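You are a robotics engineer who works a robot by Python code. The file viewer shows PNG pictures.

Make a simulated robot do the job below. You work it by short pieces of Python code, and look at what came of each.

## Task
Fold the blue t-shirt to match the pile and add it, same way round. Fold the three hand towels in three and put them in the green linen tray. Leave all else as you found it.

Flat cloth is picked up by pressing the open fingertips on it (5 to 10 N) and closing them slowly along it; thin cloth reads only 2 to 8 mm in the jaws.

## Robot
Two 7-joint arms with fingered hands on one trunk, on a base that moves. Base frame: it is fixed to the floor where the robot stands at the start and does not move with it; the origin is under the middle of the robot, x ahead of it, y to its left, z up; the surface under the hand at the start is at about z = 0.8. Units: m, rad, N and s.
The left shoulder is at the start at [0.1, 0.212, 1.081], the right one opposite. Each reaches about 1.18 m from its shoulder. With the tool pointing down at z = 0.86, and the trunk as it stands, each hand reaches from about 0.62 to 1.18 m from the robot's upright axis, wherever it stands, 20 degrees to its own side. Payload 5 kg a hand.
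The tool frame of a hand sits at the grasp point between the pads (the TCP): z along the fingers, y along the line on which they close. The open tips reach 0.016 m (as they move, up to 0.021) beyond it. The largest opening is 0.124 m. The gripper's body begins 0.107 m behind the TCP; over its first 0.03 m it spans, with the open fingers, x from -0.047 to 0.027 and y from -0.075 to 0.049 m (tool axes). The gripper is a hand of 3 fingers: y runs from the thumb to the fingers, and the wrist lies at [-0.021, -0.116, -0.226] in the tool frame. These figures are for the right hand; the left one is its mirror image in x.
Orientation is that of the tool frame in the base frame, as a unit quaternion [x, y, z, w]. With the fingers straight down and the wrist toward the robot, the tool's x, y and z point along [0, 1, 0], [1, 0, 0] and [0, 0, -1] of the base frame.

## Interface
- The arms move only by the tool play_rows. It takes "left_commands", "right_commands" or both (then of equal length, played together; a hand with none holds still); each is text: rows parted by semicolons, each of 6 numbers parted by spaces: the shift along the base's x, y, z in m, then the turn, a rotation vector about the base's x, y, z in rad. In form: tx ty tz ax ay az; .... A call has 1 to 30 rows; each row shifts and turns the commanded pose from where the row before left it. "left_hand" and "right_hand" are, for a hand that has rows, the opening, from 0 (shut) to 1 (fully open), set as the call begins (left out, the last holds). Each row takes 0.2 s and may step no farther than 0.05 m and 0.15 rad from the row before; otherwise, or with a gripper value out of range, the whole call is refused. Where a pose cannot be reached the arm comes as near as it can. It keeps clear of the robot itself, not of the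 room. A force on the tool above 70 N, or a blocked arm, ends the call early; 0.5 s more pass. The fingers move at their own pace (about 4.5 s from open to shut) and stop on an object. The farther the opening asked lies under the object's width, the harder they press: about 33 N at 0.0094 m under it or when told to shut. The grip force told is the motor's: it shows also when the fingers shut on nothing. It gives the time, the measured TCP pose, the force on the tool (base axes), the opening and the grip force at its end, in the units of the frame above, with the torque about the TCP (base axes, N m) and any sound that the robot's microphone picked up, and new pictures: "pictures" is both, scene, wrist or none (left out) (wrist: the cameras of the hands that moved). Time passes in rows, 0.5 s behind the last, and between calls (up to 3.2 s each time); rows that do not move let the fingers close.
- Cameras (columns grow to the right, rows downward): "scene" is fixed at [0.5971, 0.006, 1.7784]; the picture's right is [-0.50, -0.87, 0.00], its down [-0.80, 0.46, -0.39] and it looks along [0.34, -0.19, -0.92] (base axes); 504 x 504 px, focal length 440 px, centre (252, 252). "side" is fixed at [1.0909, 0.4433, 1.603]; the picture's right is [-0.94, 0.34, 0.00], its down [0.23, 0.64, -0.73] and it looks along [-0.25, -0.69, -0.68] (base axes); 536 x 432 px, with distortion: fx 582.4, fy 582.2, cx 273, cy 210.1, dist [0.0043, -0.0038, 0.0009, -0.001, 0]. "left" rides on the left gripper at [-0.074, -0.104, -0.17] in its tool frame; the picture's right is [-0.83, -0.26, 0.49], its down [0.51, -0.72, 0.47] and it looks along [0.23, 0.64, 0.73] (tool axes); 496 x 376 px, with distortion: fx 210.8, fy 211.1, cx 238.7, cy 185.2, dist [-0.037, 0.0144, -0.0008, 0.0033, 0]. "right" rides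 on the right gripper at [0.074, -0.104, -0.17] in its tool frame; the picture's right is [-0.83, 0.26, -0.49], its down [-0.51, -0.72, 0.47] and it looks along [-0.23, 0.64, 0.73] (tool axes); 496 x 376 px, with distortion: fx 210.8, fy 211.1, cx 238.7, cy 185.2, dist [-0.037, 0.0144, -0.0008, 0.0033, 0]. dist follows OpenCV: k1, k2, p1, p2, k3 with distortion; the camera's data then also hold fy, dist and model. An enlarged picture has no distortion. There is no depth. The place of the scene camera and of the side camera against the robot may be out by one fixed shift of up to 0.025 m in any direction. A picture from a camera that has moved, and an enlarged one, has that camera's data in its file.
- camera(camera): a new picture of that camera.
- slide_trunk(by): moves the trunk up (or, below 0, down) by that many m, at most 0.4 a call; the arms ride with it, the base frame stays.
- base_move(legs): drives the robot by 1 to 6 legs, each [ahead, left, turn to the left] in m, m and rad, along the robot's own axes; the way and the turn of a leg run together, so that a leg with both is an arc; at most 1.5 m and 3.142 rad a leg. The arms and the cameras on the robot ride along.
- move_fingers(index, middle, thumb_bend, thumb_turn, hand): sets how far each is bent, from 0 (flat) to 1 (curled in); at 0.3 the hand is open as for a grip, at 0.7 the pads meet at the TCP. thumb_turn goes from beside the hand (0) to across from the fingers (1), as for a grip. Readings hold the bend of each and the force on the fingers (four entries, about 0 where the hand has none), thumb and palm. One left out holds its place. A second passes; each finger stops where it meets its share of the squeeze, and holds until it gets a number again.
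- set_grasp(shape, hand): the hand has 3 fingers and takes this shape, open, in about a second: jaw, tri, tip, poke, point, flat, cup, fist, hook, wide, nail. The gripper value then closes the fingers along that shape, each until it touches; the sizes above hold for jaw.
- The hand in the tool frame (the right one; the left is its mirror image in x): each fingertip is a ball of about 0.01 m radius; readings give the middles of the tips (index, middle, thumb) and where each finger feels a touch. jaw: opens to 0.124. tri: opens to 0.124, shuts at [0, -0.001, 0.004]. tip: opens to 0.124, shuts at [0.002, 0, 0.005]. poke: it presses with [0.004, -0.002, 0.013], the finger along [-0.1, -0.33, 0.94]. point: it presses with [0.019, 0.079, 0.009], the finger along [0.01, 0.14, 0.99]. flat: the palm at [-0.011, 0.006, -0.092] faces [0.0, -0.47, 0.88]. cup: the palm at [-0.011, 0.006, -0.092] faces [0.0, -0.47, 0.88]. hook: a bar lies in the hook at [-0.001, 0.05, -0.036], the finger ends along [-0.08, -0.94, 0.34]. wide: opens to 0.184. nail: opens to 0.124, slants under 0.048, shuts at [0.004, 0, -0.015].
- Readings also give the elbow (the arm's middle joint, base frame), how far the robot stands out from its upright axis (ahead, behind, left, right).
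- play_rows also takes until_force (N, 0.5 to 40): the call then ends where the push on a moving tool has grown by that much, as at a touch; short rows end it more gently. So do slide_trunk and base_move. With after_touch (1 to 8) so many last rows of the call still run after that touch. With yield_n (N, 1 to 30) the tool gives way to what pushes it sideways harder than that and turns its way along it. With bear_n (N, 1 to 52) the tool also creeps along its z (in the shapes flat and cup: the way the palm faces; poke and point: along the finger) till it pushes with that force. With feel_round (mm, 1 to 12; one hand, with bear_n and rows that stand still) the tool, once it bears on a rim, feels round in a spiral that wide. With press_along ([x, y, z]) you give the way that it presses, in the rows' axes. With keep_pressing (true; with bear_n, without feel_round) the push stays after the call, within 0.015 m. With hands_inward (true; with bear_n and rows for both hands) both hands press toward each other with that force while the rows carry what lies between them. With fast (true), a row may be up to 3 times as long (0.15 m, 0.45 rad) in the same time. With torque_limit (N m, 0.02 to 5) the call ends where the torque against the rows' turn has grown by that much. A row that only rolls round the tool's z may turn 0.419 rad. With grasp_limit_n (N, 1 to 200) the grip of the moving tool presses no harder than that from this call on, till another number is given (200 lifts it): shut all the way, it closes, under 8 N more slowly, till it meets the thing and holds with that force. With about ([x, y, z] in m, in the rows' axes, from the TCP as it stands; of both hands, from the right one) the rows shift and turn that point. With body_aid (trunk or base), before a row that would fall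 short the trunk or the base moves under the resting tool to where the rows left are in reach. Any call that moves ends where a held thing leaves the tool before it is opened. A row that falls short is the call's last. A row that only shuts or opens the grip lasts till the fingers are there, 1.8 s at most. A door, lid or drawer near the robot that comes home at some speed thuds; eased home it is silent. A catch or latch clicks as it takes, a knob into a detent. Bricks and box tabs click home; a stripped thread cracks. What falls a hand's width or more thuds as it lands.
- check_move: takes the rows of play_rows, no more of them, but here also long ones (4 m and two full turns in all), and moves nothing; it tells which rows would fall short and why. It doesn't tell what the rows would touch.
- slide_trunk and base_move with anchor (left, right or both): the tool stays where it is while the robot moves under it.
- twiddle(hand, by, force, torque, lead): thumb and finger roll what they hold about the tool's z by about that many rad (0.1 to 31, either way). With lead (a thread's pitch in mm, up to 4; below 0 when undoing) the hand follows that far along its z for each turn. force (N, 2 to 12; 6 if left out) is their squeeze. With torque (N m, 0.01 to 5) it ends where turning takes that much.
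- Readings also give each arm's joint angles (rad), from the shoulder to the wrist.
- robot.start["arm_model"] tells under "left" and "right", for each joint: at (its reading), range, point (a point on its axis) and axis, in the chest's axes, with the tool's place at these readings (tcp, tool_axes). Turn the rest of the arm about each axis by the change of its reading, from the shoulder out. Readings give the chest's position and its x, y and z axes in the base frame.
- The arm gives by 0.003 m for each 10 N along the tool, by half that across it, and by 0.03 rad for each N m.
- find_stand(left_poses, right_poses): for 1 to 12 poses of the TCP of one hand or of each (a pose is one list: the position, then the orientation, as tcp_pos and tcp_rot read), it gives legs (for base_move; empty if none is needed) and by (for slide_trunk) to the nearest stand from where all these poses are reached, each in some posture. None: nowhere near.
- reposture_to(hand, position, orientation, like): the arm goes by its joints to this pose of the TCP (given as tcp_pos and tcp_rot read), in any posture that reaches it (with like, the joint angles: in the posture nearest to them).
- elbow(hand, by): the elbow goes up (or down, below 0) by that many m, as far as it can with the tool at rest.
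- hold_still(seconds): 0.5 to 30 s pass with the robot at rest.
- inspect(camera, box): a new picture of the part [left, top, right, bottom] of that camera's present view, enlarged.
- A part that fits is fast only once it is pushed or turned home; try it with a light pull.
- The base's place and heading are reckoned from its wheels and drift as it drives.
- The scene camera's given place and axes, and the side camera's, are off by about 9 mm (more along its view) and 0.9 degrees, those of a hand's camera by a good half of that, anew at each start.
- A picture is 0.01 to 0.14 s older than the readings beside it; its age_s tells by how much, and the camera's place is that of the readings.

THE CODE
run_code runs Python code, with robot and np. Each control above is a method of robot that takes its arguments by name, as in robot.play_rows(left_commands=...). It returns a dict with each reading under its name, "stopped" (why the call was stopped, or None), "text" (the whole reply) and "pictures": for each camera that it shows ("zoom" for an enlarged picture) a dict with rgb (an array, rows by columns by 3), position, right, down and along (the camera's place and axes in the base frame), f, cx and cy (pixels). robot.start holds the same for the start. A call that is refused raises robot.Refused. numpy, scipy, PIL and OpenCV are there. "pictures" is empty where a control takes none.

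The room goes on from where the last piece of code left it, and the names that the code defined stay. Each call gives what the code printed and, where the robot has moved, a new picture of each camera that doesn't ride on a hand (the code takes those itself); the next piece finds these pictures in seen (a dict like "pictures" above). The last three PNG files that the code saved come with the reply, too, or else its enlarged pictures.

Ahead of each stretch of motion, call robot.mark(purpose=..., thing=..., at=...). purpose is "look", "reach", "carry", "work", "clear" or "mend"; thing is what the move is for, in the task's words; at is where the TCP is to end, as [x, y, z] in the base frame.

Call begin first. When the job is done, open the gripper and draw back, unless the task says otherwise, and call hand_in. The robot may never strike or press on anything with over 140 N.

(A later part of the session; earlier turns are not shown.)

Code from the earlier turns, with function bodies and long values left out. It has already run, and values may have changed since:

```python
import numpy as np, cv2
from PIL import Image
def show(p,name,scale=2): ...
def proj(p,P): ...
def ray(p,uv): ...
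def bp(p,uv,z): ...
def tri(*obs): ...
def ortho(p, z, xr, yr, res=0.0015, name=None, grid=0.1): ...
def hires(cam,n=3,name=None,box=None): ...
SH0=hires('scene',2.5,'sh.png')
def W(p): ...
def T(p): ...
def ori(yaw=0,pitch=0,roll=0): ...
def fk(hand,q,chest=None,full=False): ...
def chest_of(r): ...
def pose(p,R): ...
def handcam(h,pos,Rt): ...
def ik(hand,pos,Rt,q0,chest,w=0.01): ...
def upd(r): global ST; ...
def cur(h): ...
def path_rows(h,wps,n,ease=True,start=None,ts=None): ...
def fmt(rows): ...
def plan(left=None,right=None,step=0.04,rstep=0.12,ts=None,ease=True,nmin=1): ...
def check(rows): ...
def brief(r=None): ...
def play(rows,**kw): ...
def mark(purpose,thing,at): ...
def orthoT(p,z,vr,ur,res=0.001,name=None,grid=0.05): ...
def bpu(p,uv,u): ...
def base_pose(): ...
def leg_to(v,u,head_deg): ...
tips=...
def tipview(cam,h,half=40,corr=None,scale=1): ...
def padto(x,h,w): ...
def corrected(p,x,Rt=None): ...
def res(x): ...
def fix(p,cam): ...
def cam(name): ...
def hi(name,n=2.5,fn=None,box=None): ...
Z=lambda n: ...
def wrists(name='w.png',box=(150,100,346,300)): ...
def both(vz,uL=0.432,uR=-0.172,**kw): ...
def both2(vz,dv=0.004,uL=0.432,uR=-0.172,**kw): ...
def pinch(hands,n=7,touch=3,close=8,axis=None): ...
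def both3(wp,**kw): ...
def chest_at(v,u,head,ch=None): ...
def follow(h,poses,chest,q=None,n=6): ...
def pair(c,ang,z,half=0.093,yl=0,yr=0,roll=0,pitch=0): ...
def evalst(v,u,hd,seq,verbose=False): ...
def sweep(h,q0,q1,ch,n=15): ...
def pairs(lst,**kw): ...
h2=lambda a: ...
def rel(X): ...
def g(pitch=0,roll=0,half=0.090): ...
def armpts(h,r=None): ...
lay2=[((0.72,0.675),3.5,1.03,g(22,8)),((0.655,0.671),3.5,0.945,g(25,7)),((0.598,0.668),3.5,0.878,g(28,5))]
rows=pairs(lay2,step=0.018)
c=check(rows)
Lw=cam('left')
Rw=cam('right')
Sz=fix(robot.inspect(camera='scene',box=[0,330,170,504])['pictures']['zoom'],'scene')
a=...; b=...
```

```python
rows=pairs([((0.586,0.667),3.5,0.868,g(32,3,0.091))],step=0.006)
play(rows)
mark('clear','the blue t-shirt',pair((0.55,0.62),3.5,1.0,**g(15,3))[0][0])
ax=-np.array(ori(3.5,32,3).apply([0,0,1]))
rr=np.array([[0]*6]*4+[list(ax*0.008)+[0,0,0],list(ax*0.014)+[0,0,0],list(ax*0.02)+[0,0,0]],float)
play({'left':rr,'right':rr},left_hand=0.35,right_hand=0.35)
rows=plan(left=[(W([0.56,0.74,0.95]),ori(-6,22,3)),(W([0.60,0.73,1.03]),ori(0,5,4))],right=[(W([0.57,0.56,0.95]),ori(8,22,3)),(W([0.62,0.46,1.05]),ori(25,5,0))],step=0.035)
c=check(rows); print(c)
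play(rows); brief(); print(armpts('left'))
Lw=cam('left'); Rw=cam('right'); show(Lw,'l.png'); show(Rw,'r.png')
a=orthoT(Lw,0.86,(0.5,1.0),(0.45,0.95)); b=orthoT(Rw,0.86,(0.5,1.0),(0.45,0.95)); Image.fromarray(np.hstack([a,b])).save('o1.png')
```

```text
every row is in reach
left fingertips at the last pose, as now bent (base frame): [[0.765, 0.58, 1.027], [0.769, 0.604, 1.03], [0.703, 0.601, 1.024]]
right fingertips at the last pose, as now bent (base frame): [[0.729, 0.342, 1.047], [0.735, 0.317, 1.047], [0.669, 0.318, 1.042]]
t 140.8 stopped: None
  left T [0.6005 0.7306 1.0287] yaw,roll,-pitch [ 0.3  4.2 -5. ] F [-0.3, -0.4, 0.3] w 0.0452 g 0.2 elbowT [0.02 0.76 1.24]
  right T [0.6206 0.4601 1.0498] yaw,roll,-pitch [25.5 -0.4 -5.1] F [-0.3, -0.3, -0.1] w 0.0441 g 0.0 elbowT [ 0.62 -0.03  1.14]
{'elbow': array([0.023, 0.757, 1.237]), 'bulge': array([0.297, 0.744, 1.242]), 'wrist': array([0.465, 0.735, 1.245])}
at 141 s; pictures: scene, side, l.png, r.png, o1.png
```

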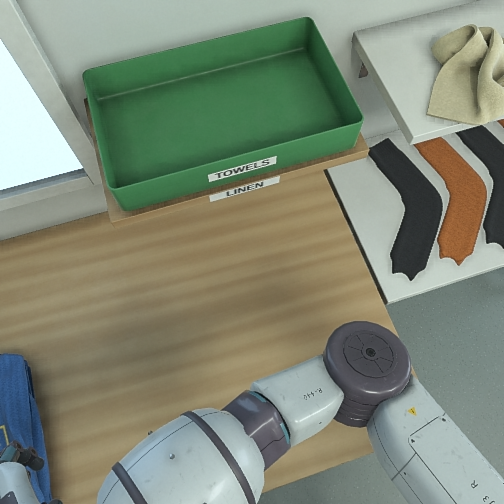

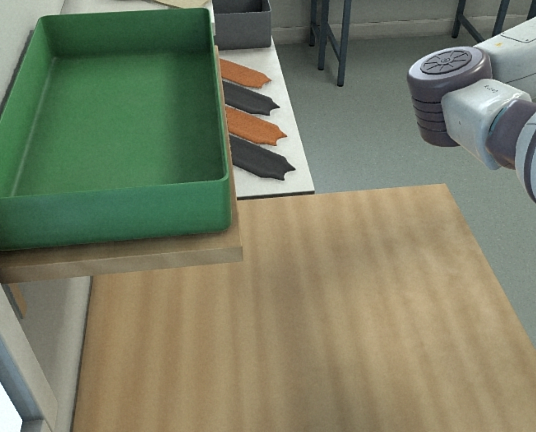

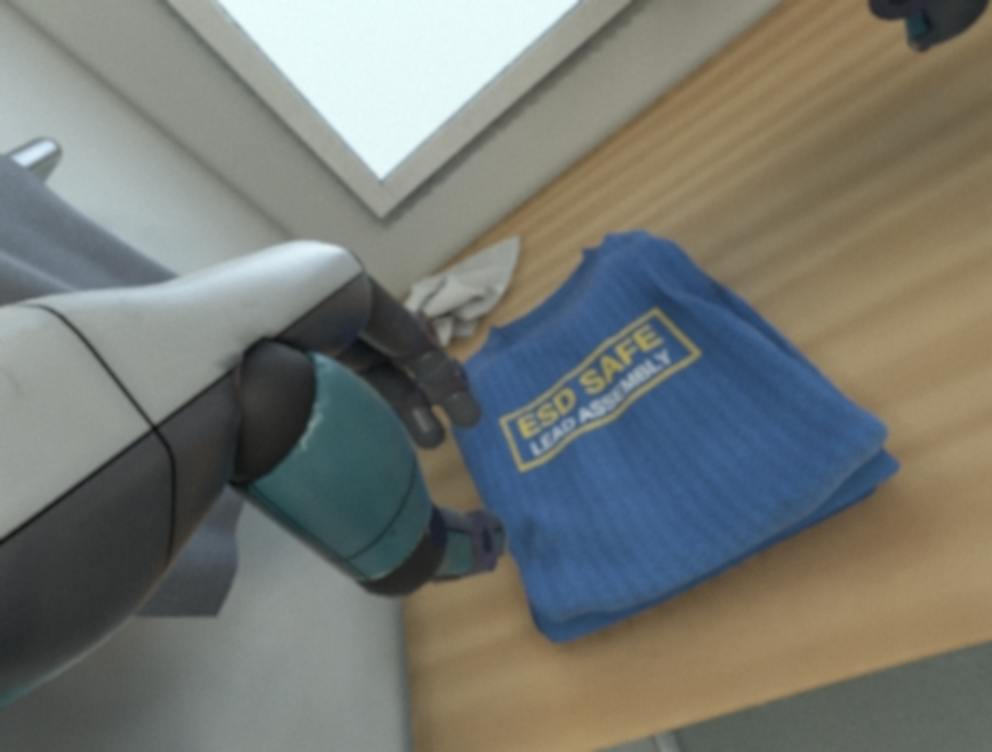

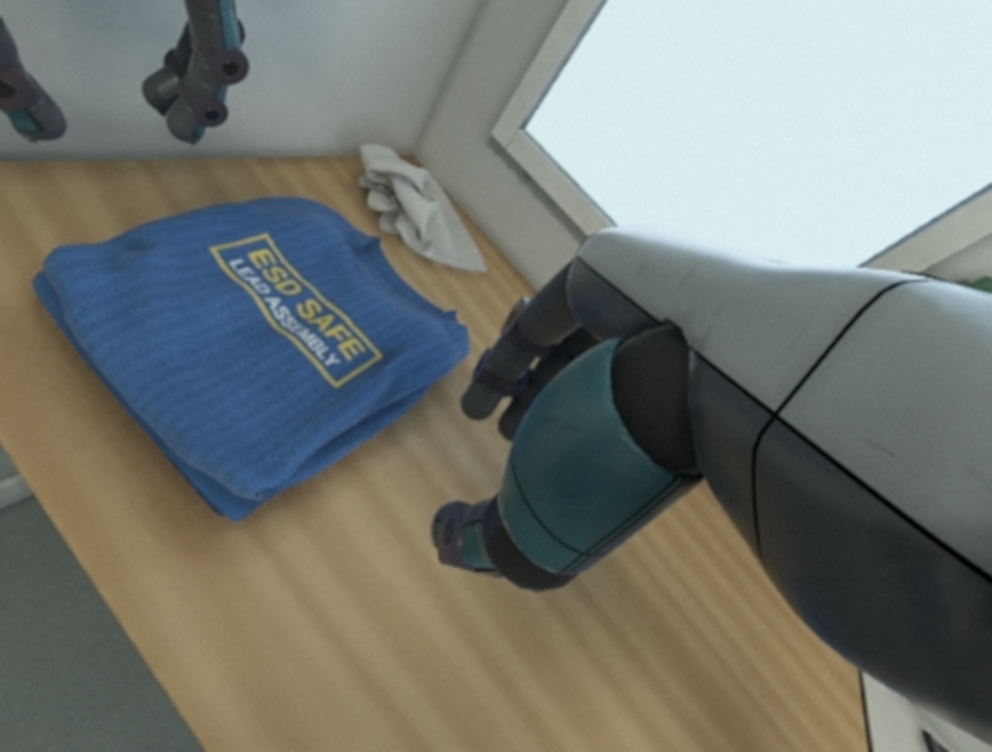

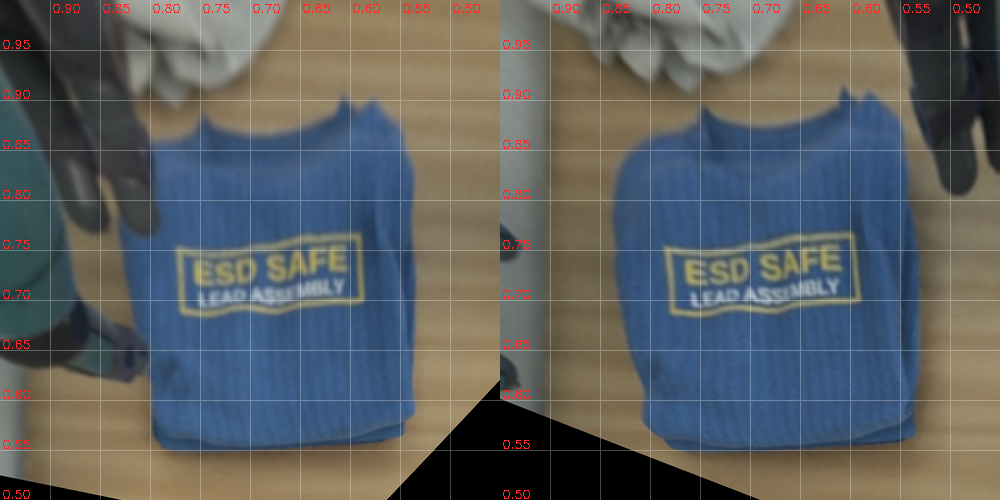

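```python
Lq=hi('left',3,None,box=[210,100,470,340]); Rq=hi('right',3,None,box=[0,80,260,280])
Image.fromarray(np.hstack([padto(Lq['rgb'],720,780),padto(Rq['rgb'],720,780)])).save('w.png')
for nm,a,b in(('print TR',(659,309),(382,358)),('print BR',(700,353),(336,387)),('print TL',(501,416),(268,234)),('print BL',(522,470),(209,250)),('collar L',(492,326),(379,238)),('collar R',(584,250),(456,310)),('NR',(887,433),(258,501)),('NL',(535,615),(48,255))):
    X,e=tri((Lw,h2(a)),(Rw,h2(b))); print(nm,T(X),e)
```

```text
print TR [0.7555 0.59   0.87  ] [0.0018, 0.0018]
print BR [0.6964 0.5877 0.8642] [0.0006, 0.0006]
print TL [0.7341 0.7605 0.8849] [0.0007, 0.0007]
print BL [0.6746 0.7599 0.879 ] [0.0002, 0.0002]
collar L [0.8946 0.7477 0.8537] [0.0033, 0.0033]
collar R [0.913  0.6063 0.8548] [0.0049, 0.0049]
NR [0.5845 0.5385 0.8609] [0.0005, 0.0005]
NL [0.5688 0.7893 0.8715] [0.0008, 0.0008]
at 141 s; pictures: w.png
```

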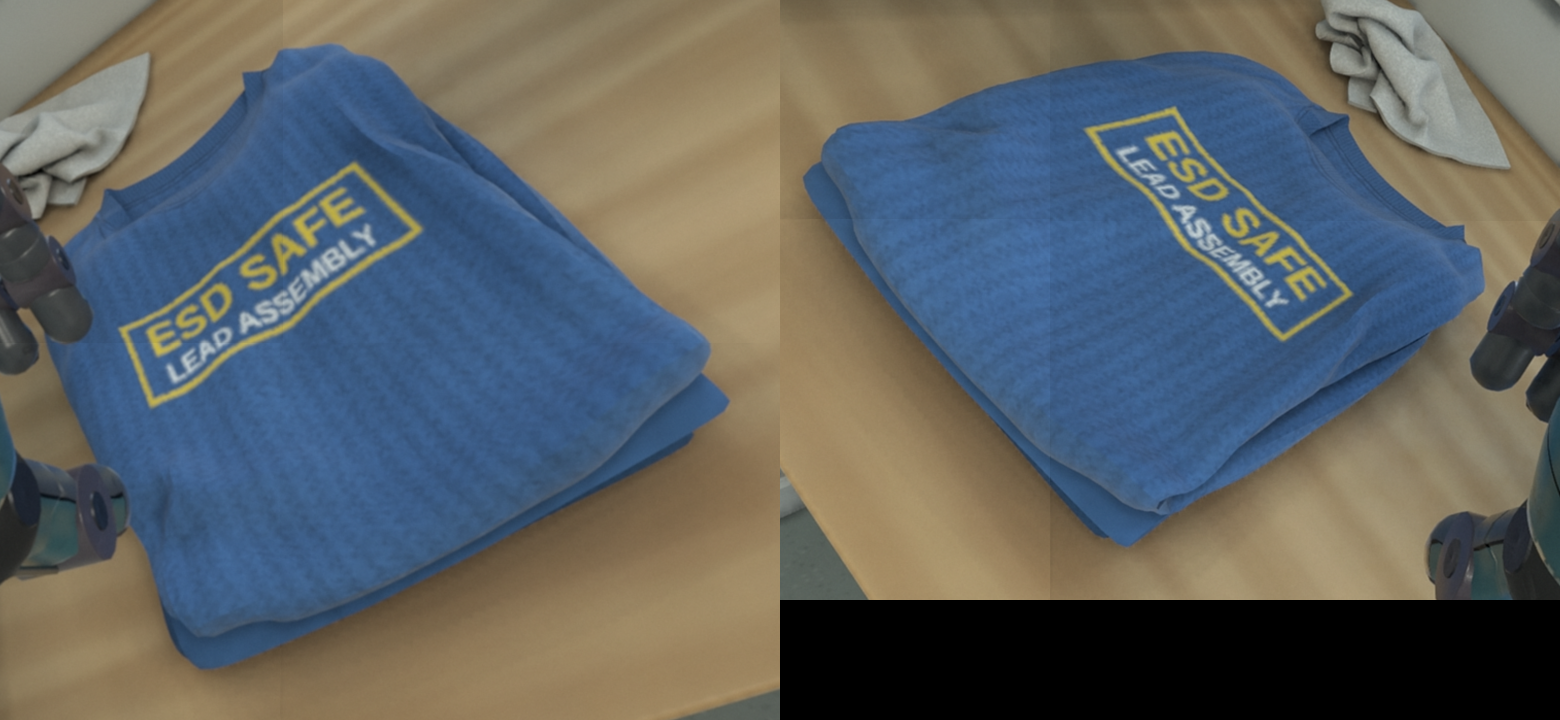

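```python
mark('work','the blue t-shirt',W([0.74,0.76,0.80]))
r=upd(robot.set_grasp(shape='flat',hand='left')); print(r['left_fingertips'])
Ro=ori(0,21,0); ft=np.array(r['left_fingertips']); mid=ft[:2].mean(0)
def tcp_for(p): return W(p)-Ro.apply(mid)
for nm,x in(('idx',ft[0]),('mid',ft[1]),('thumb',ft[2]),('palm',[0.011,0.006,-0.092]),('cam',[-0.074,-0.104,-0.17]),('wrist',[0.021,-0.116,-0.226])): print(nm,T(tcp_for([0.835,0.755,0.868])+Ro.apply(x)))
rows=plan(left=[(tcp_for([0.835,0.755,0.93]),Ro)]); print(check(plan(left=[(tcp_for([0.835,0.755,0.93]),Ro),(tcp_for([0.835,0.755,0.865]),Ro)])))
```

```text
[[-0.0157, 0.1161, -0.027], [0.0153, 0.1251, -0.017], [-0.057, 0.0659, -0.0562]]
idx [0.829  0.7395 0.8711]
mid [0.841  0.7705 0.8649]
thumb [0.7717 0.6982 0.8803]
palm [0.7029 0.7662 0.8923]
cam [0.5723 0.6812 0.9257]
wrist [0.541  0.7762 0.9737]
every row is in reach
left fingertips at the last pose, as now bent (base frame): [[0.961, 0.557, 0.869], [0.979, 0.585, 0.863], [0.896, 0.529, 0.878]]
at 142 s; pictures: scene, side
```

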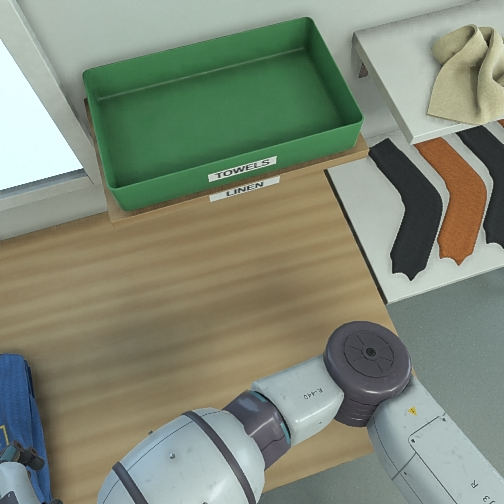

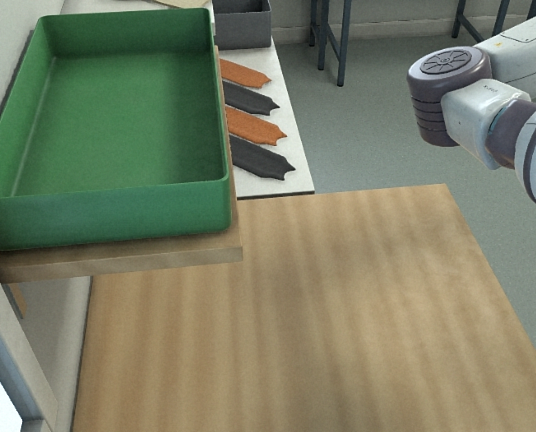

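```python
Ro=ori(0,26,0)
play(plan(left=[(tcp_for([0.83,0.765,0.905]),Ro)])); print(armpts('left'))
r=play({'left':np.array([[0,0,-0.008,0,0,0]]*6,float)},until_force=4); brief(); print(T(tips('left')))
mark('clear','the blue t-shirt',W([0.66,0.70,1.0]))
play(plan(left=[(cur('left')[0]+np.array([0,0,0.06]),Ro),(W([0.66,0.72,1.0]),ori(5,12,3))])); brief()
Lw=cam('left'); Rw=cam('right'); show(Lw,'l.png'); show(Rw,'r.png')
```

```text
{'elbow': array([0.111, 0.72 , 1.117]), 'bulge': array([0.37 , 0.762, 1.035]), 'wrist': array([0.529, 0.787, 0.985])}
t 146.9 stopped: None
  left T [0.7318 0.7648 0.7855] yaw,roll,-pitch [ -0.1  -0.  -26.1] F [-0.5, -0.4, 1.3] w 0.0 g 0.0 elbowT [0.12 0.7  1.08]
  right T [0.6205 0.46   1.0495] yaw,roll,-pitch [25.5 -0.2 -5.1] F [-0.1, -0.1, 0.1] w 0.0441 g 0.0 elbowT [ 0.62 -0.03  1.14]
[[0.8251 0.7474 0.8651]
 [0.8386 0.7808 0.8641]
 [0.7681 0.7142 0.8681]]
t 149.2 stopped: None
  left T [0.66   0.7201 1.0003] yaw,roll,-pitch [  5.2   3.2 -11.9] F [-0.6, -0.9, 0.8] w 0.0 g 0.1 elbowT [0.06 0.75 1.22]
  right T [0.6206 0.4598 1.0494] yaw,roll,-pitch [25.5 -0.2 -5.1] F [0.0, -0.3, 0.1] w 0.0441 g 0.1 elbowT [ 0.62 -0.03  1.14]
at 149 s; pictures: scene, side, l.png, r.png
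```

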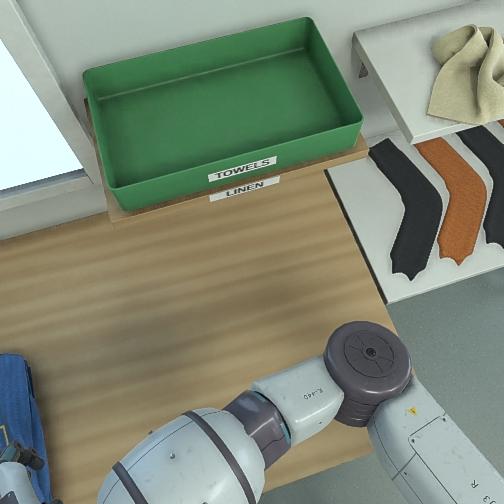

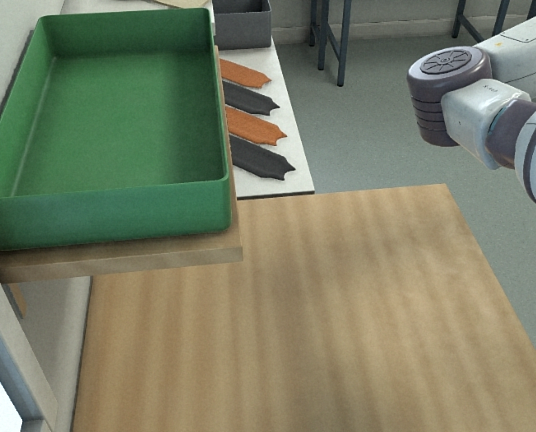

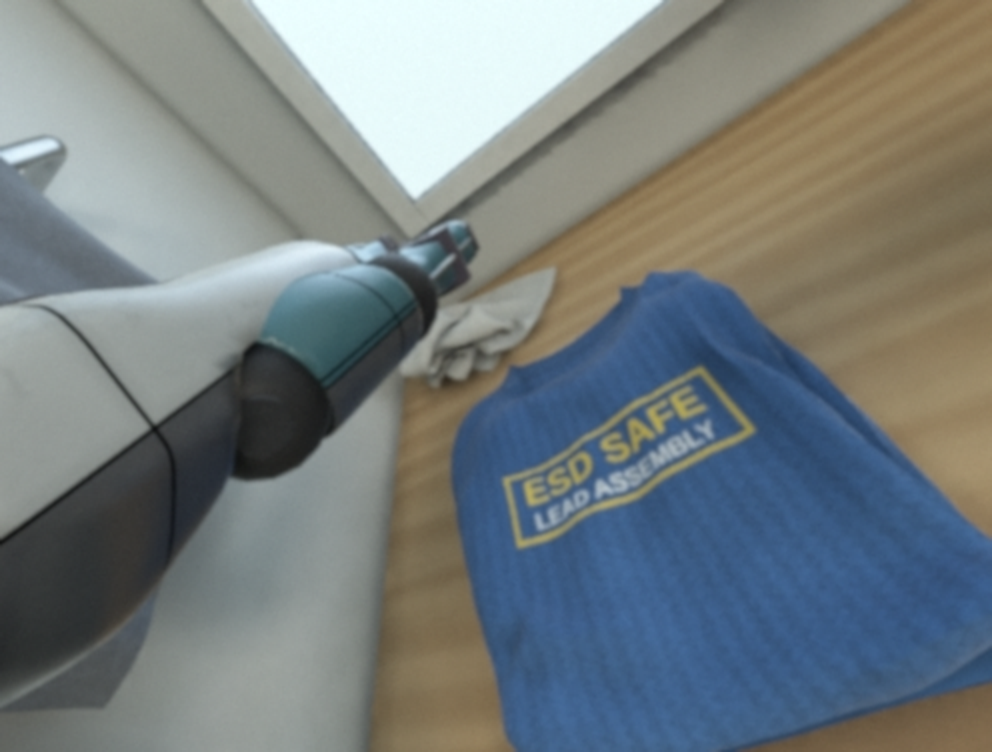

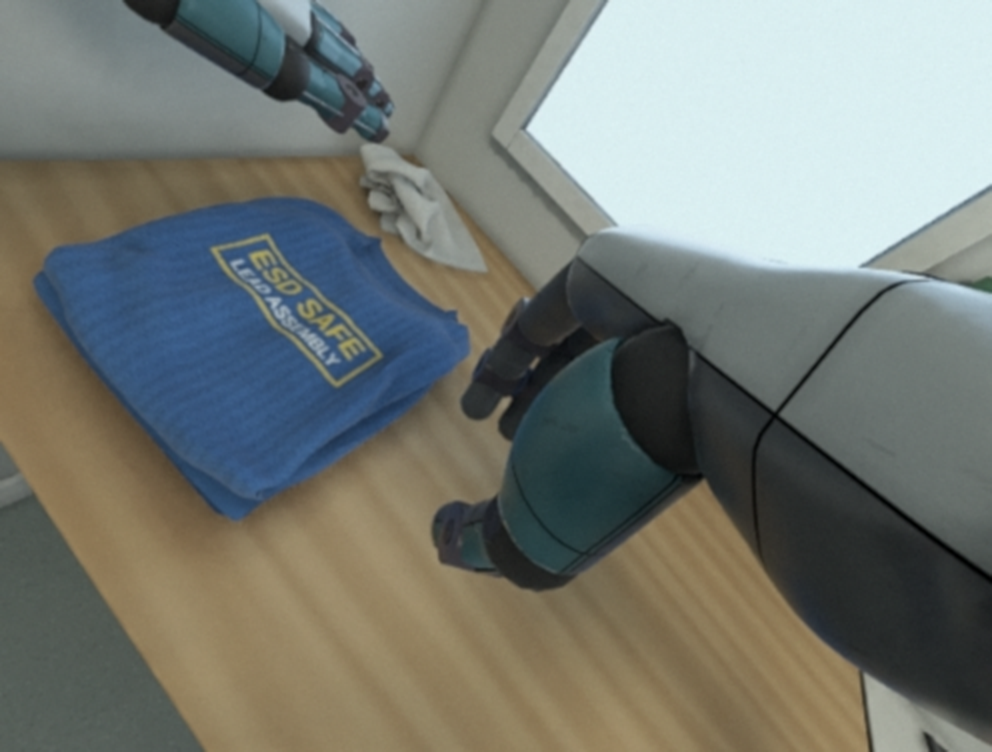

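```python
Lflat,Rjaw=Lw,Rw
probeL={'rail.5':(0.5,0.9,1.15),'rail.1':(0.1,0.9,1.15),'rail-.2':(-0.2,0.9,1.15),'blue':(-0.3,0.7,0.8),'back':(-0.9,0.5,0.8)}
probeR={'shelf':(1.05,-0.7,1.15),'shelf2':(1.05,-1.1,1.15),'t1':(0.6,-1.7,0.8),'t2':(0.0,-1.7,0.8),'t3':(-0.6,-1.5,0.8)}
def probe(h,pos,o,pr,img):
    c=handcam(h,W(pos),o); im=img['rgb'].copy()
    for k,P in pr.items():
        uv=proj(c,W(P))
        if np.isfinite(uv).all(): cv2.circle(im,tuple(int(x) for x in uv),4,(255,0,0),-1); cv2.putText(im,k,tuple(int(x) for x in uv),0,0.5,(255,0,0),1)
    return im
ims=[probe('left',p,o,probeL,Lflat) for p,o in(([0.5,0.5,1.1],ori(90,0)),([0.5,0.45,1.2],ori(95,45)),([0.45,0.45,1.15],ori(100,-15)))]
imr=[probe('right',p,o,probeR,Rjaw) for p,o in(([0.6,-0.25,1.25],ori(-55,0)),([0.55,-0.3,1.3],ori(-60,45)),([0.55,-0.3,1.2],ori(-60,-12)))]
Image.fromarray(np.vstack([np.hstack(ims),np.hstack(imr)])).save('t.png')
```

```text
at 149 s; pictures: t.png
```

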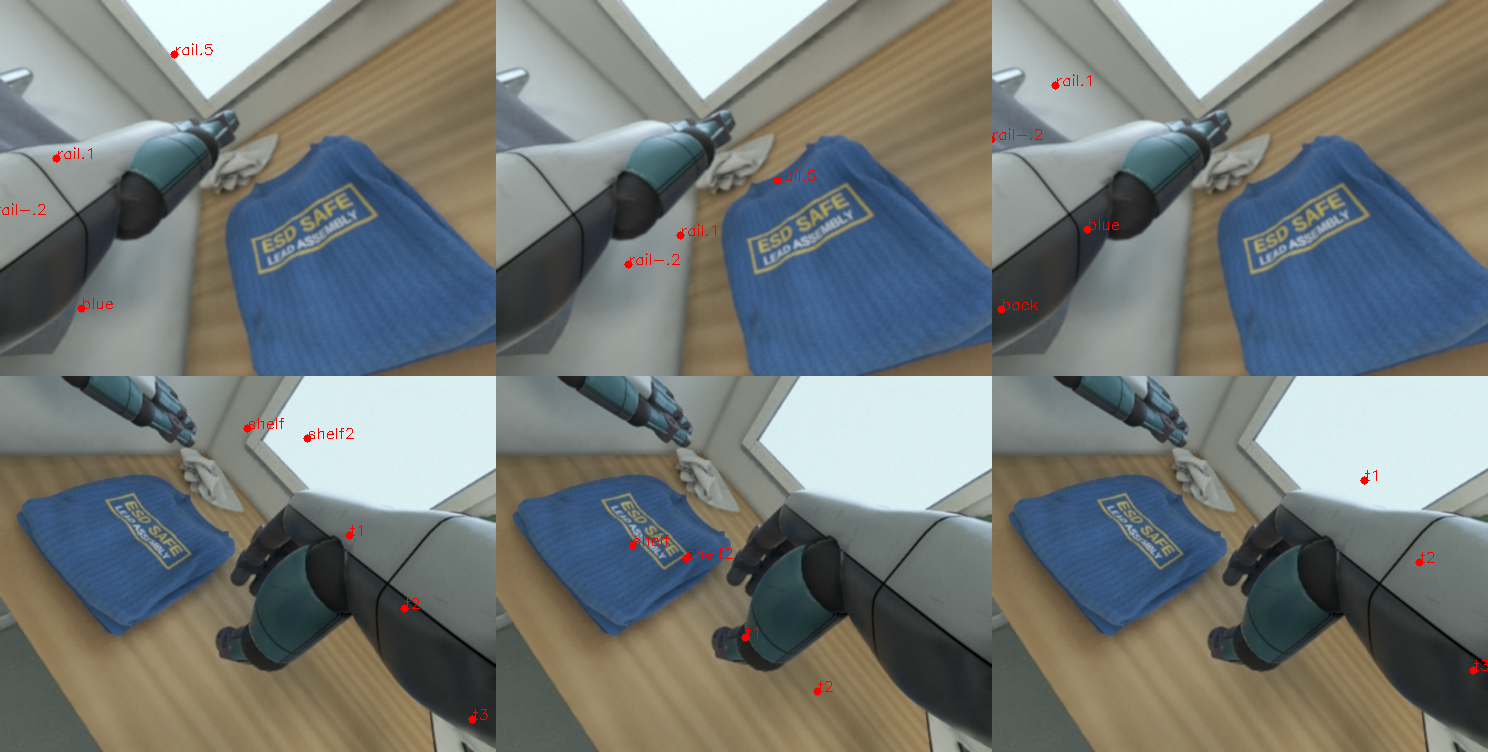

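```python
rows=plan(left=[(W([0.58,0.62,1.12]),ori(40,20)),(W([0.47,0.52,1.22]),ori(85,32))],right=[(W([0.64,0.15,1.15]),ori(0,0)),(W([0.64,-0.22,1.27]),ori(-52,-4))],step=0.045,rstep=0.13)
c=check(rows); print(len(rows['left']),c)
if 'every row' in c:
    mark('look','the three hand towels',W([0.47,0.52,1.22]))
    play(rows); brief(); print(armpts('left'))
    Lw=cam('left'); Rw=cam('right'); show(Lw,'l.png'); show(Rw,'r.png')
```

```text
19 right hand would fall short: row 17, 18, 19 (row 17: joint 1, 6 at its end (1 is at the shoulder); short by 0.023 m and 0.052 rad; another posture of the arm reaches the last pose; with body_aid the robot looks for a place from which the rows are in reach)
left fingertips at the last pose, as now bent (base frame): [[0.605, 0.492, 1.308], [0.579, 0.514, 1.309], [0.621, 0.427, 1.305]]
right fingertips at the last pose, as now bent (base frame): [[0.604, -0.368, 1.262], [0.582, -0.379, 1.262], [0.568, -0.314, 1.268]]
at 149 s; pictures: scene, side
```

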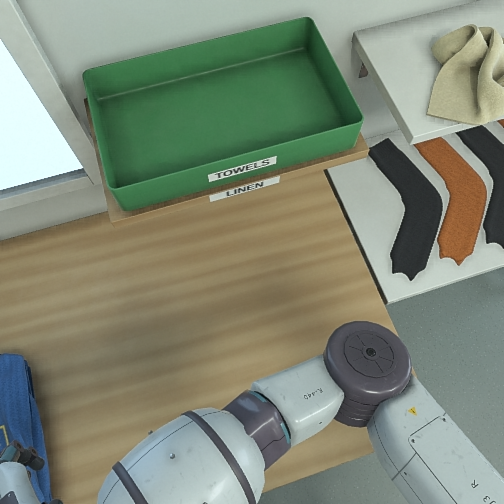

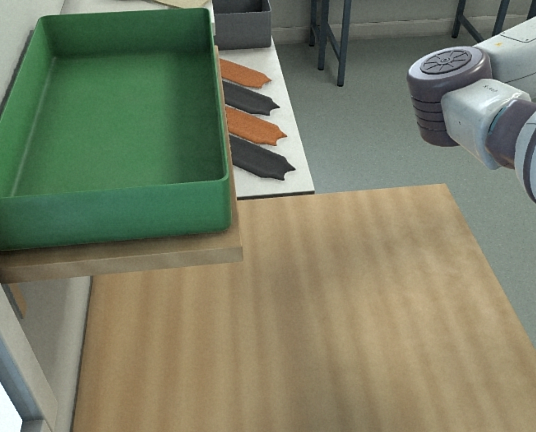

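```python
for pr,o in(([0.62,-0.36,1.21],ori(-52,-6)),([0.62,-0.36,1.2],ori(-42,-6))):
    rows=plan(left=[(W([0.58,0.62,1.12]),ori(40,20)),(W([0.47,0.52,1.22]),ori(85,32))],right=[(W([0.64,0.08,1.13]),ori(0,0)),(W(pr),o)],step=0.048,rstep=0.13)
    c=check(rows); print(len(rows['left']),c)
    if 'every row' in c:
        mark('look','the three hand towels',W([0.47,0.52,1.22]))
        play(rows); brief(); print(armpts('left'))
        Lw=cam('left'); Rw=cam('right'); show(Lw,'l.png'); show(Rw,'r.png'); break
```

```text
20 every row is in reach
left fingertips at the last pose, as now bent (base frame): [[0.605, 0.491, 1.308], [0.579, 0.514, 1.309], [0.621, 0.427, 1.305]]
right fingertips at the last pose, as now bent (base frame): [[0.557, -0.501, 1.201], [0.534, -0.512, 1.201], [0.521, -0.448, 1.209]]
t 154.4 stopped: None
  left T [0.4699 0.5205 1.2198] yaw,roll,-pitch [ 84.7  -0.4 -32.1] F [-0.4, -0.1, 0.5] w 0.0 g 0.0 elbowT [0.2  0.61 1.58]
  right T [ 0.6198 -0.3597  1.2096] yaw,roll,-pitch [-52.1  -0.2   6.3] F [0.0, -0.5, 0.0] w 0.0441 g 0.1 elbowT [ 0.24 -0.59  1.31]
{'elbow': array([0.2  , 0.608, 1.579]), 'bulge': array([0.342, 0.421, 1.437]), 'wrist': array([0.428, 0.306, 1.349])}
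at 154 s; pictures: scene, side, l.png, r.png
```

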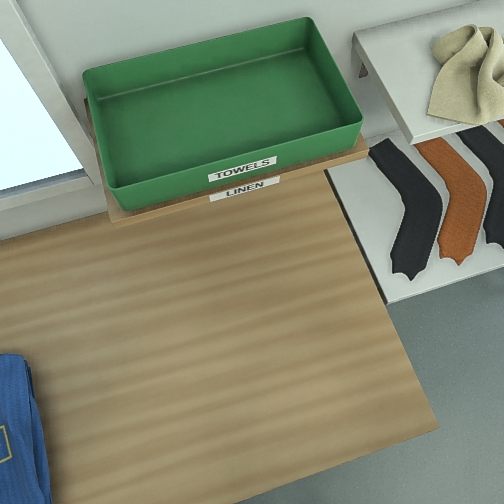

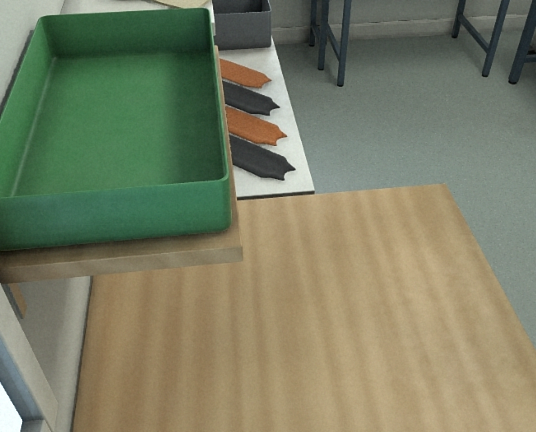

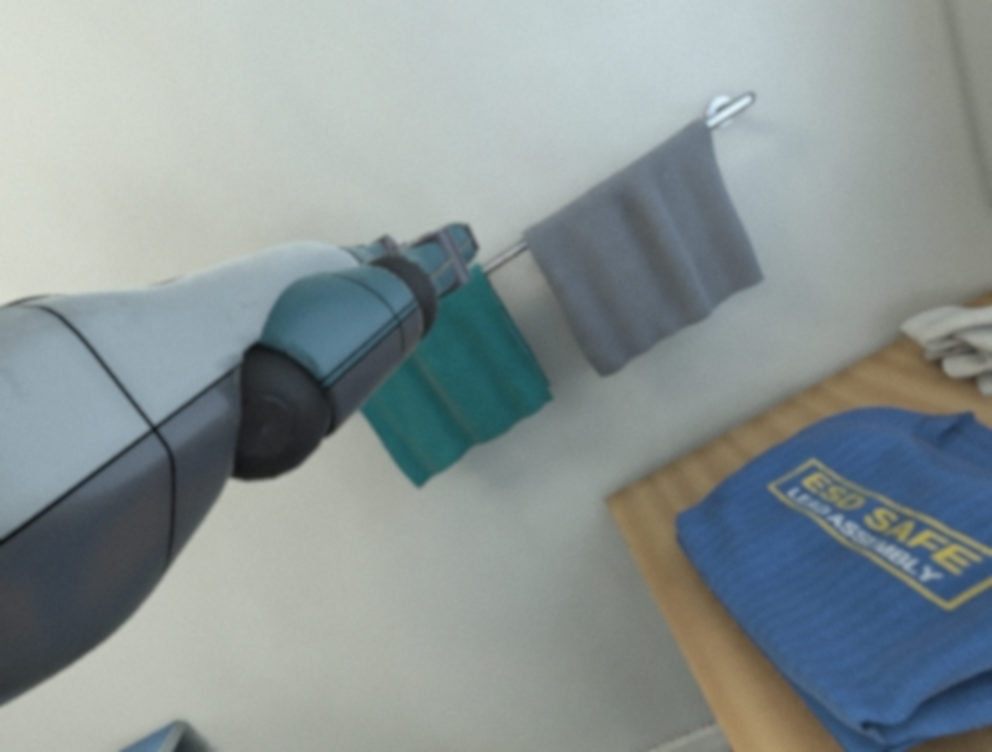

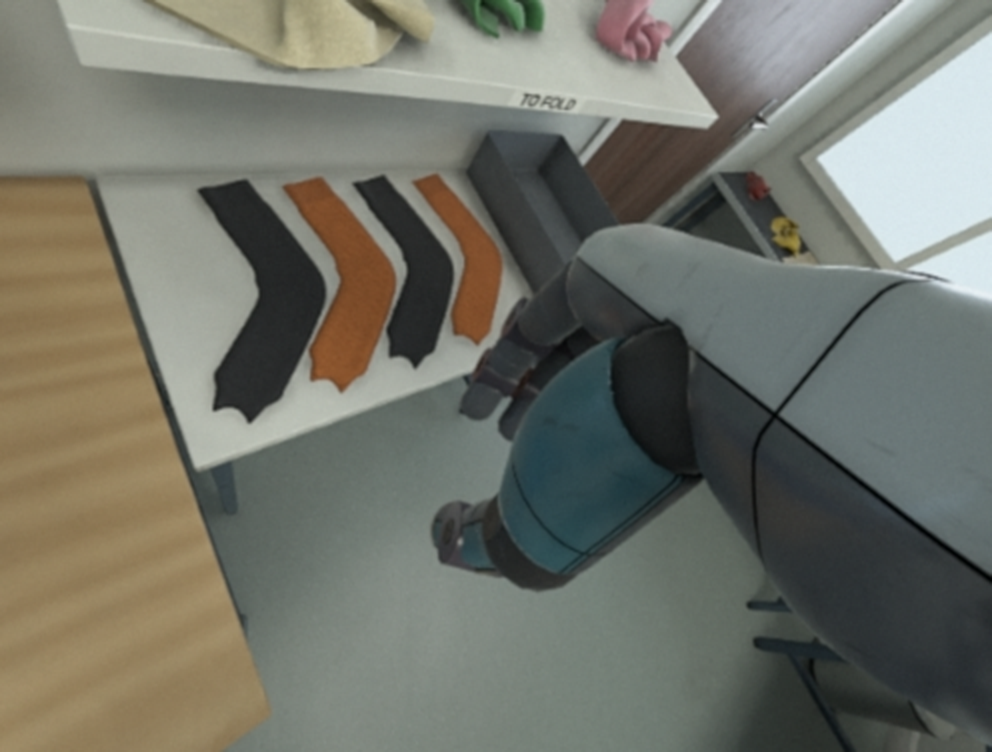

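```python
R7=Rw
z=robot.inspect(camera='right',box=[200,0,370,90]); show(z['pictures']['zoom'],'z1.png',2)
z=robot.inspect(camera='right',box=[320,60,440,150]); show(z['pictures']['zoom'],'z2.png',2)
z=robot.inspect(camera='left',box=[330,170,496,376]); show(z['pictures']['zoom'],'z3.png',2)
Sx=fix(SH0,'scene')
X,e=tri((Sx,(1030,343)),(R7,h2((70,27)))); print('shelf FL top',T(X),e)
X,e=tri((Sx,(1029,362)),(R7,h2((83,64)))); print('shelf FL bot',T(X),e)
zs=X[2]+0.024
print(T(bp(R7,h2((717,117)),zs)),T(bp(Sx,(885,80),zs)),T(bp(Sx,(1260,298),zs)))
for uv in((300,67),(432,35),(495,35),(540,30),(600,40),(660,58)): print(uv,T(bp(R7,h2(uv),zs)))
```

```text
shelf FL top [ 0.9485 -0.2655  1.1605] [0.0032, 0.0032]
shelf FL bot [ 0.9425 -0.2665  1.1446] [0.0019, 0.0019]
[ 0.9429 -1.143   1.1686] [ 1.1938 -0.2619  1.1686] [ 0.9245 -0.4204  1.1686]
(300, 67) [ 0.933  -0.3953  1.1686]
(432, 35) [ 1.0012 -0.552   1.1686]
(495, 35) [ 1.0244 -0.6518  1.1686]
(540, 30) [ 1.0567 -0.7513  1.1686]
(600, 40) [ 1.0724 -0.8968  1.1686]
(660, 58) [ 1.0706 -1.0741  1.1686]
at 154 s; pictures: z1.png, z2.png, z3.png
```

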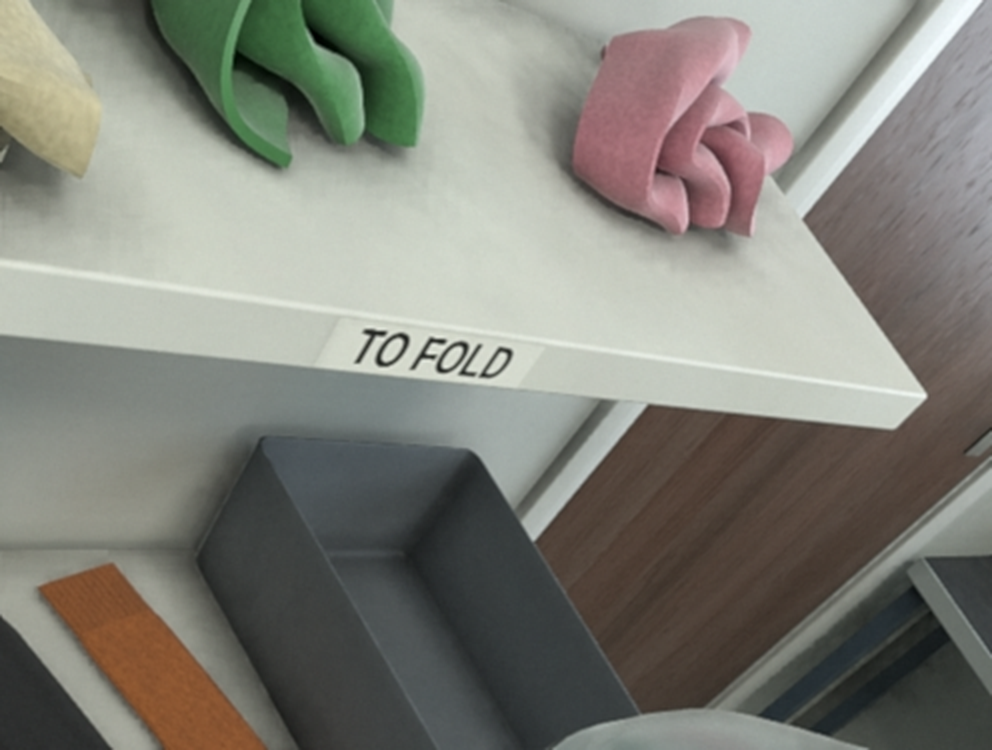

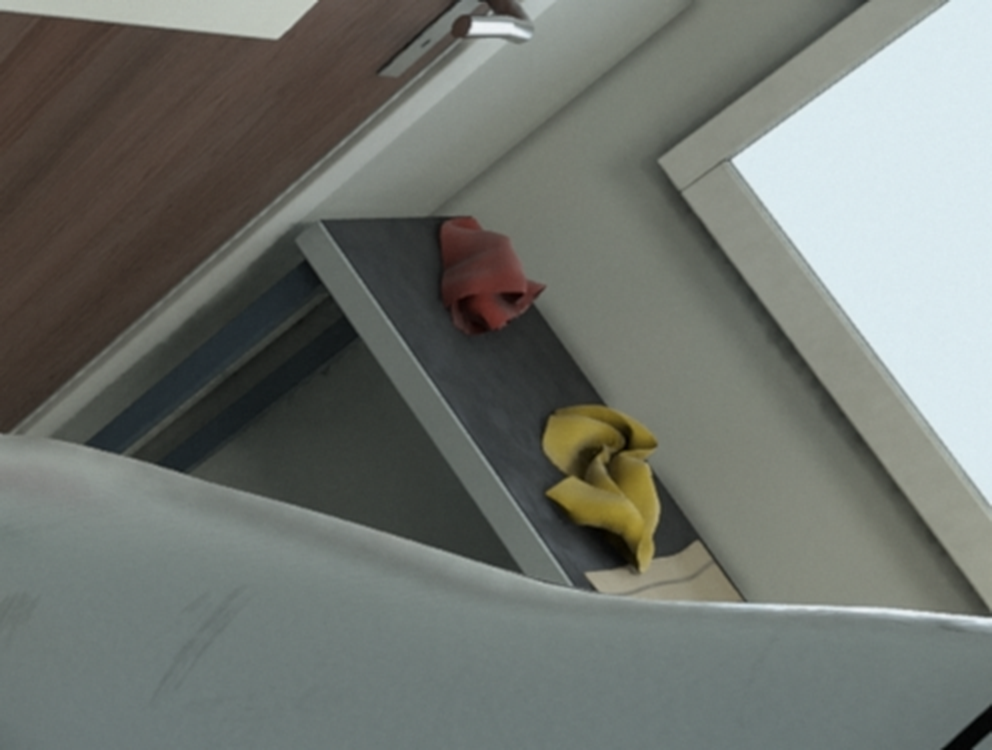

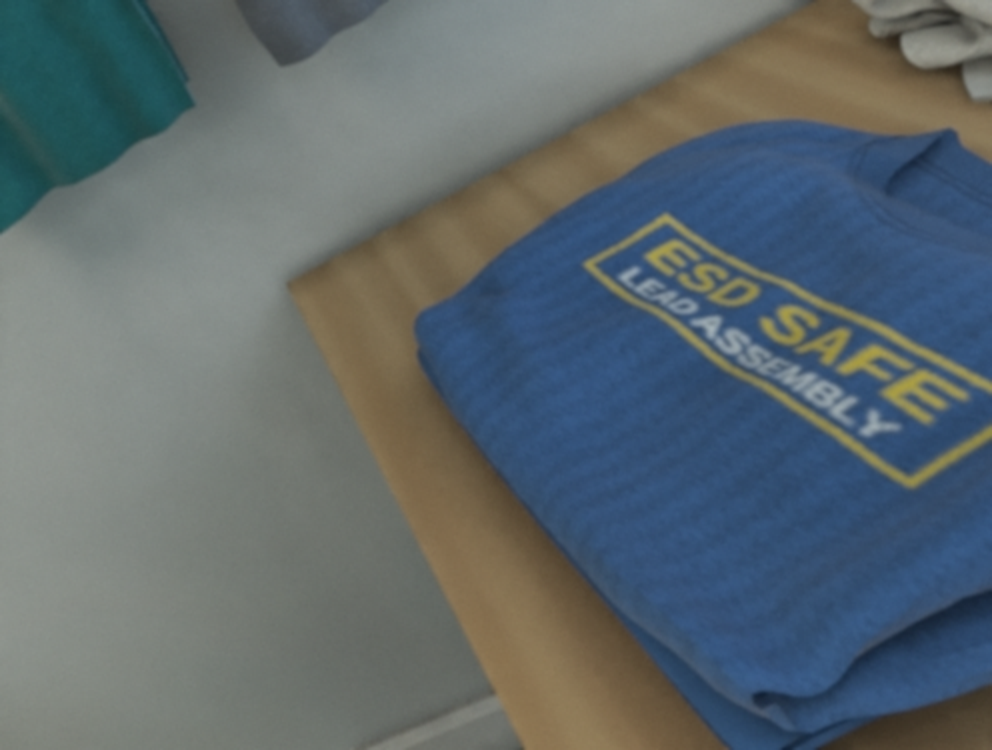

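```python
for pl,ol,pr,o in(([0.42,0.56,1.12],ori(95,3),[0.55,-0.50,1.33],ori(-62,38)),([0.42,0.56,1.12],ori(88,3),[0.55,-0.52,1.3],ori(-55,38))):
    rows=plan(left=[(W(pl),ol)],right=[(W(pr),o)],step=0.048,rstep=0.13)
    c=check(rows); print(len(rows['left']),c)
    if 'every row' in c:
        mark('look','the three hand towels',W(pr))
        play(rows); brief(); print(armpts('left'))
        Lw=cam('left'); Rw=cam('right'); show(Lw,'l.png'); show(Rw,'r.png'); break
```

```text
9 every row is in reach
left fingertips at the last pose, as now bent (base frame): [[0.555, 0.578, 1.156], [0.524, 0.594, 1.15], [0.582, 0.523, 1.181]]
right fingertips at the last pose, as now bent (base frame): [[0.455, -0.625, 1.345], [0.431, -0.632, 1.345], [0.432, -0.578, 1.307]]
t 156.8 stopped: None
  left T [0.4196 0.5596 1.12  ] yaw,roll,-pitch [94.8  0.2 -2.9] F [-0.3, 0.0, 0.5] w 0.0 g 0.1 elbowT [0.09 0.72 1.45]
  right T [ 0.5513 -0.5007  1.3313] yaw,roll,-pitch [-62.1   0.2 -38. ] F [0.2, 0.2, -0.1] w 0.0441 g 0.1 elbowT [ 0.06 -0.55  1.45]
{'elbow': array([0.094, 0.724, 1.446]), 'bulge': array([0.29 , 0.543, 1.38 ]), 'wrist': array([0.41 , 0.432, 1.34 ])}
at 157 s; pictures: scene, side, l.png, r.png
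```

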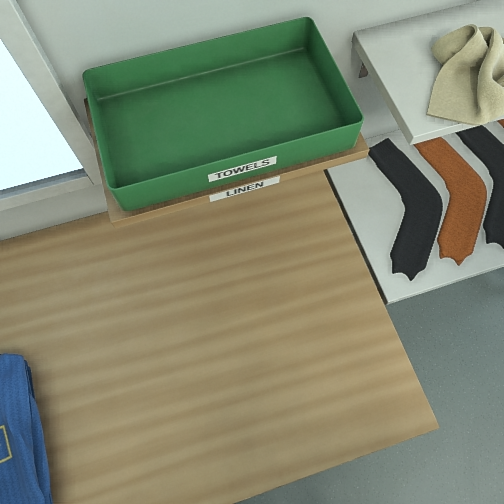

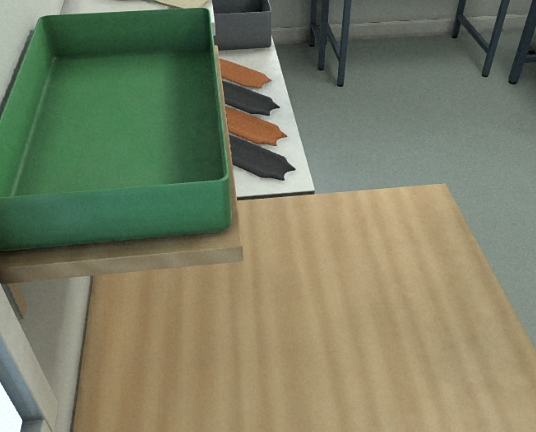

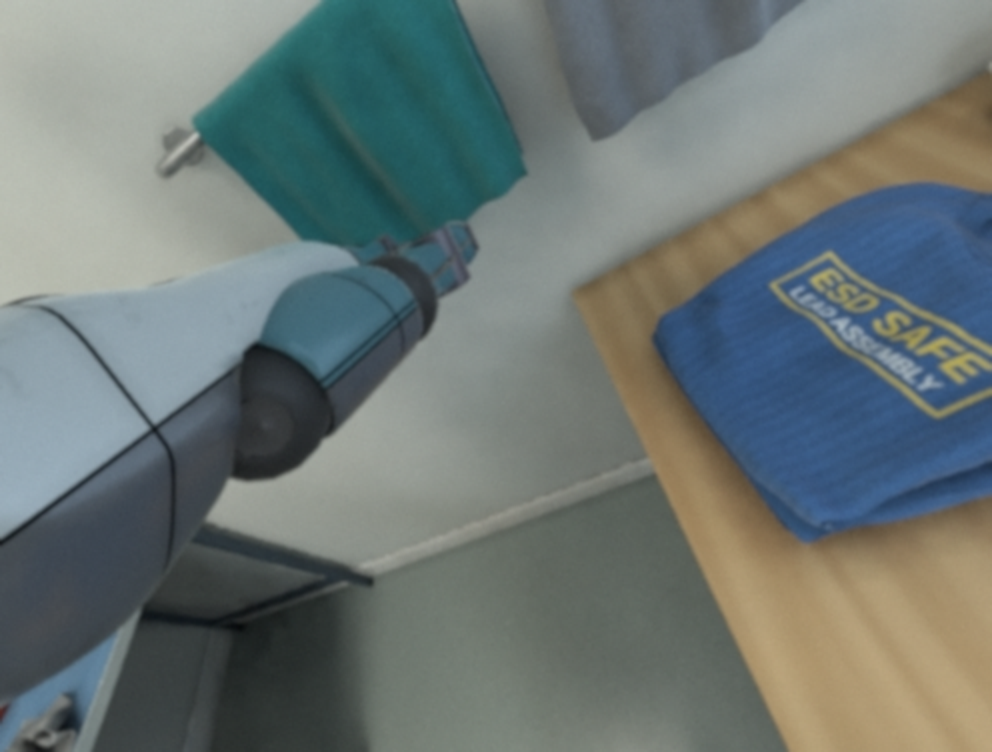

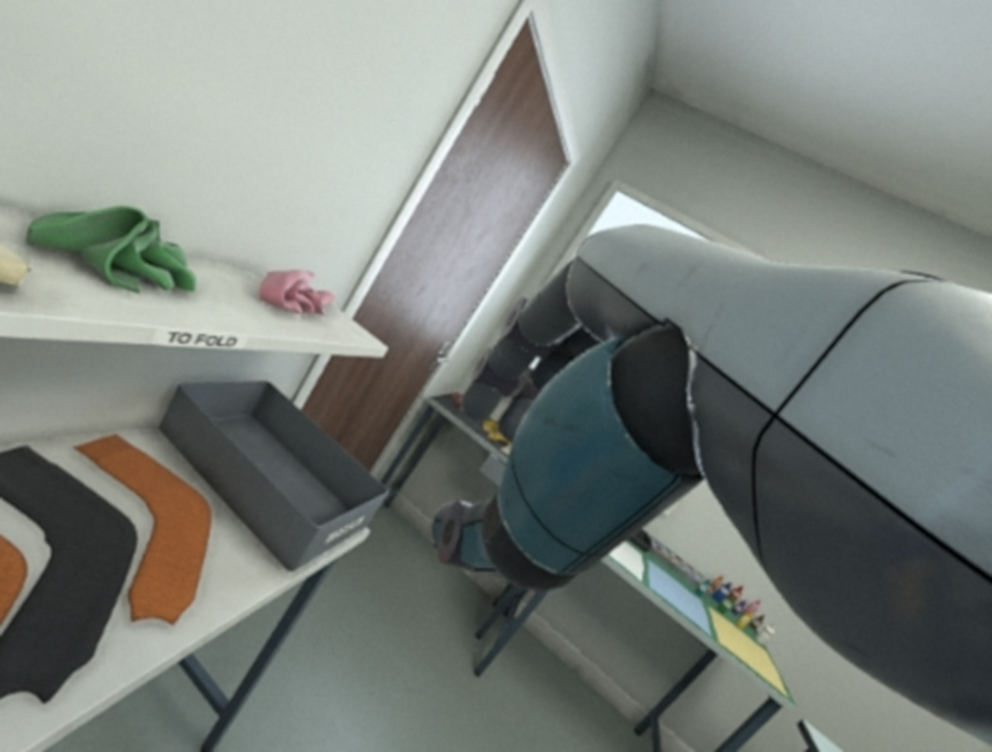

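```python
R8,L8=Rw,Lw
Rz=fix(robot.inspect(camera='right',box=[290,255,420,365])['pictures']['zoom'],'right'); show(Rz,'z1.png',2.6)
z=robot.inspect(camera='right',box=[0,85,190,190]); show(z['pictures']['zoom'],'z2.png',2)
z=robot.inspect(camera='left',box=[0,290,110,376]); show(z['pictures']['zoom'],'z3.png',1.5)
```

```text
at 157 s; pictures: z1.png, z2.png, z3.png
```

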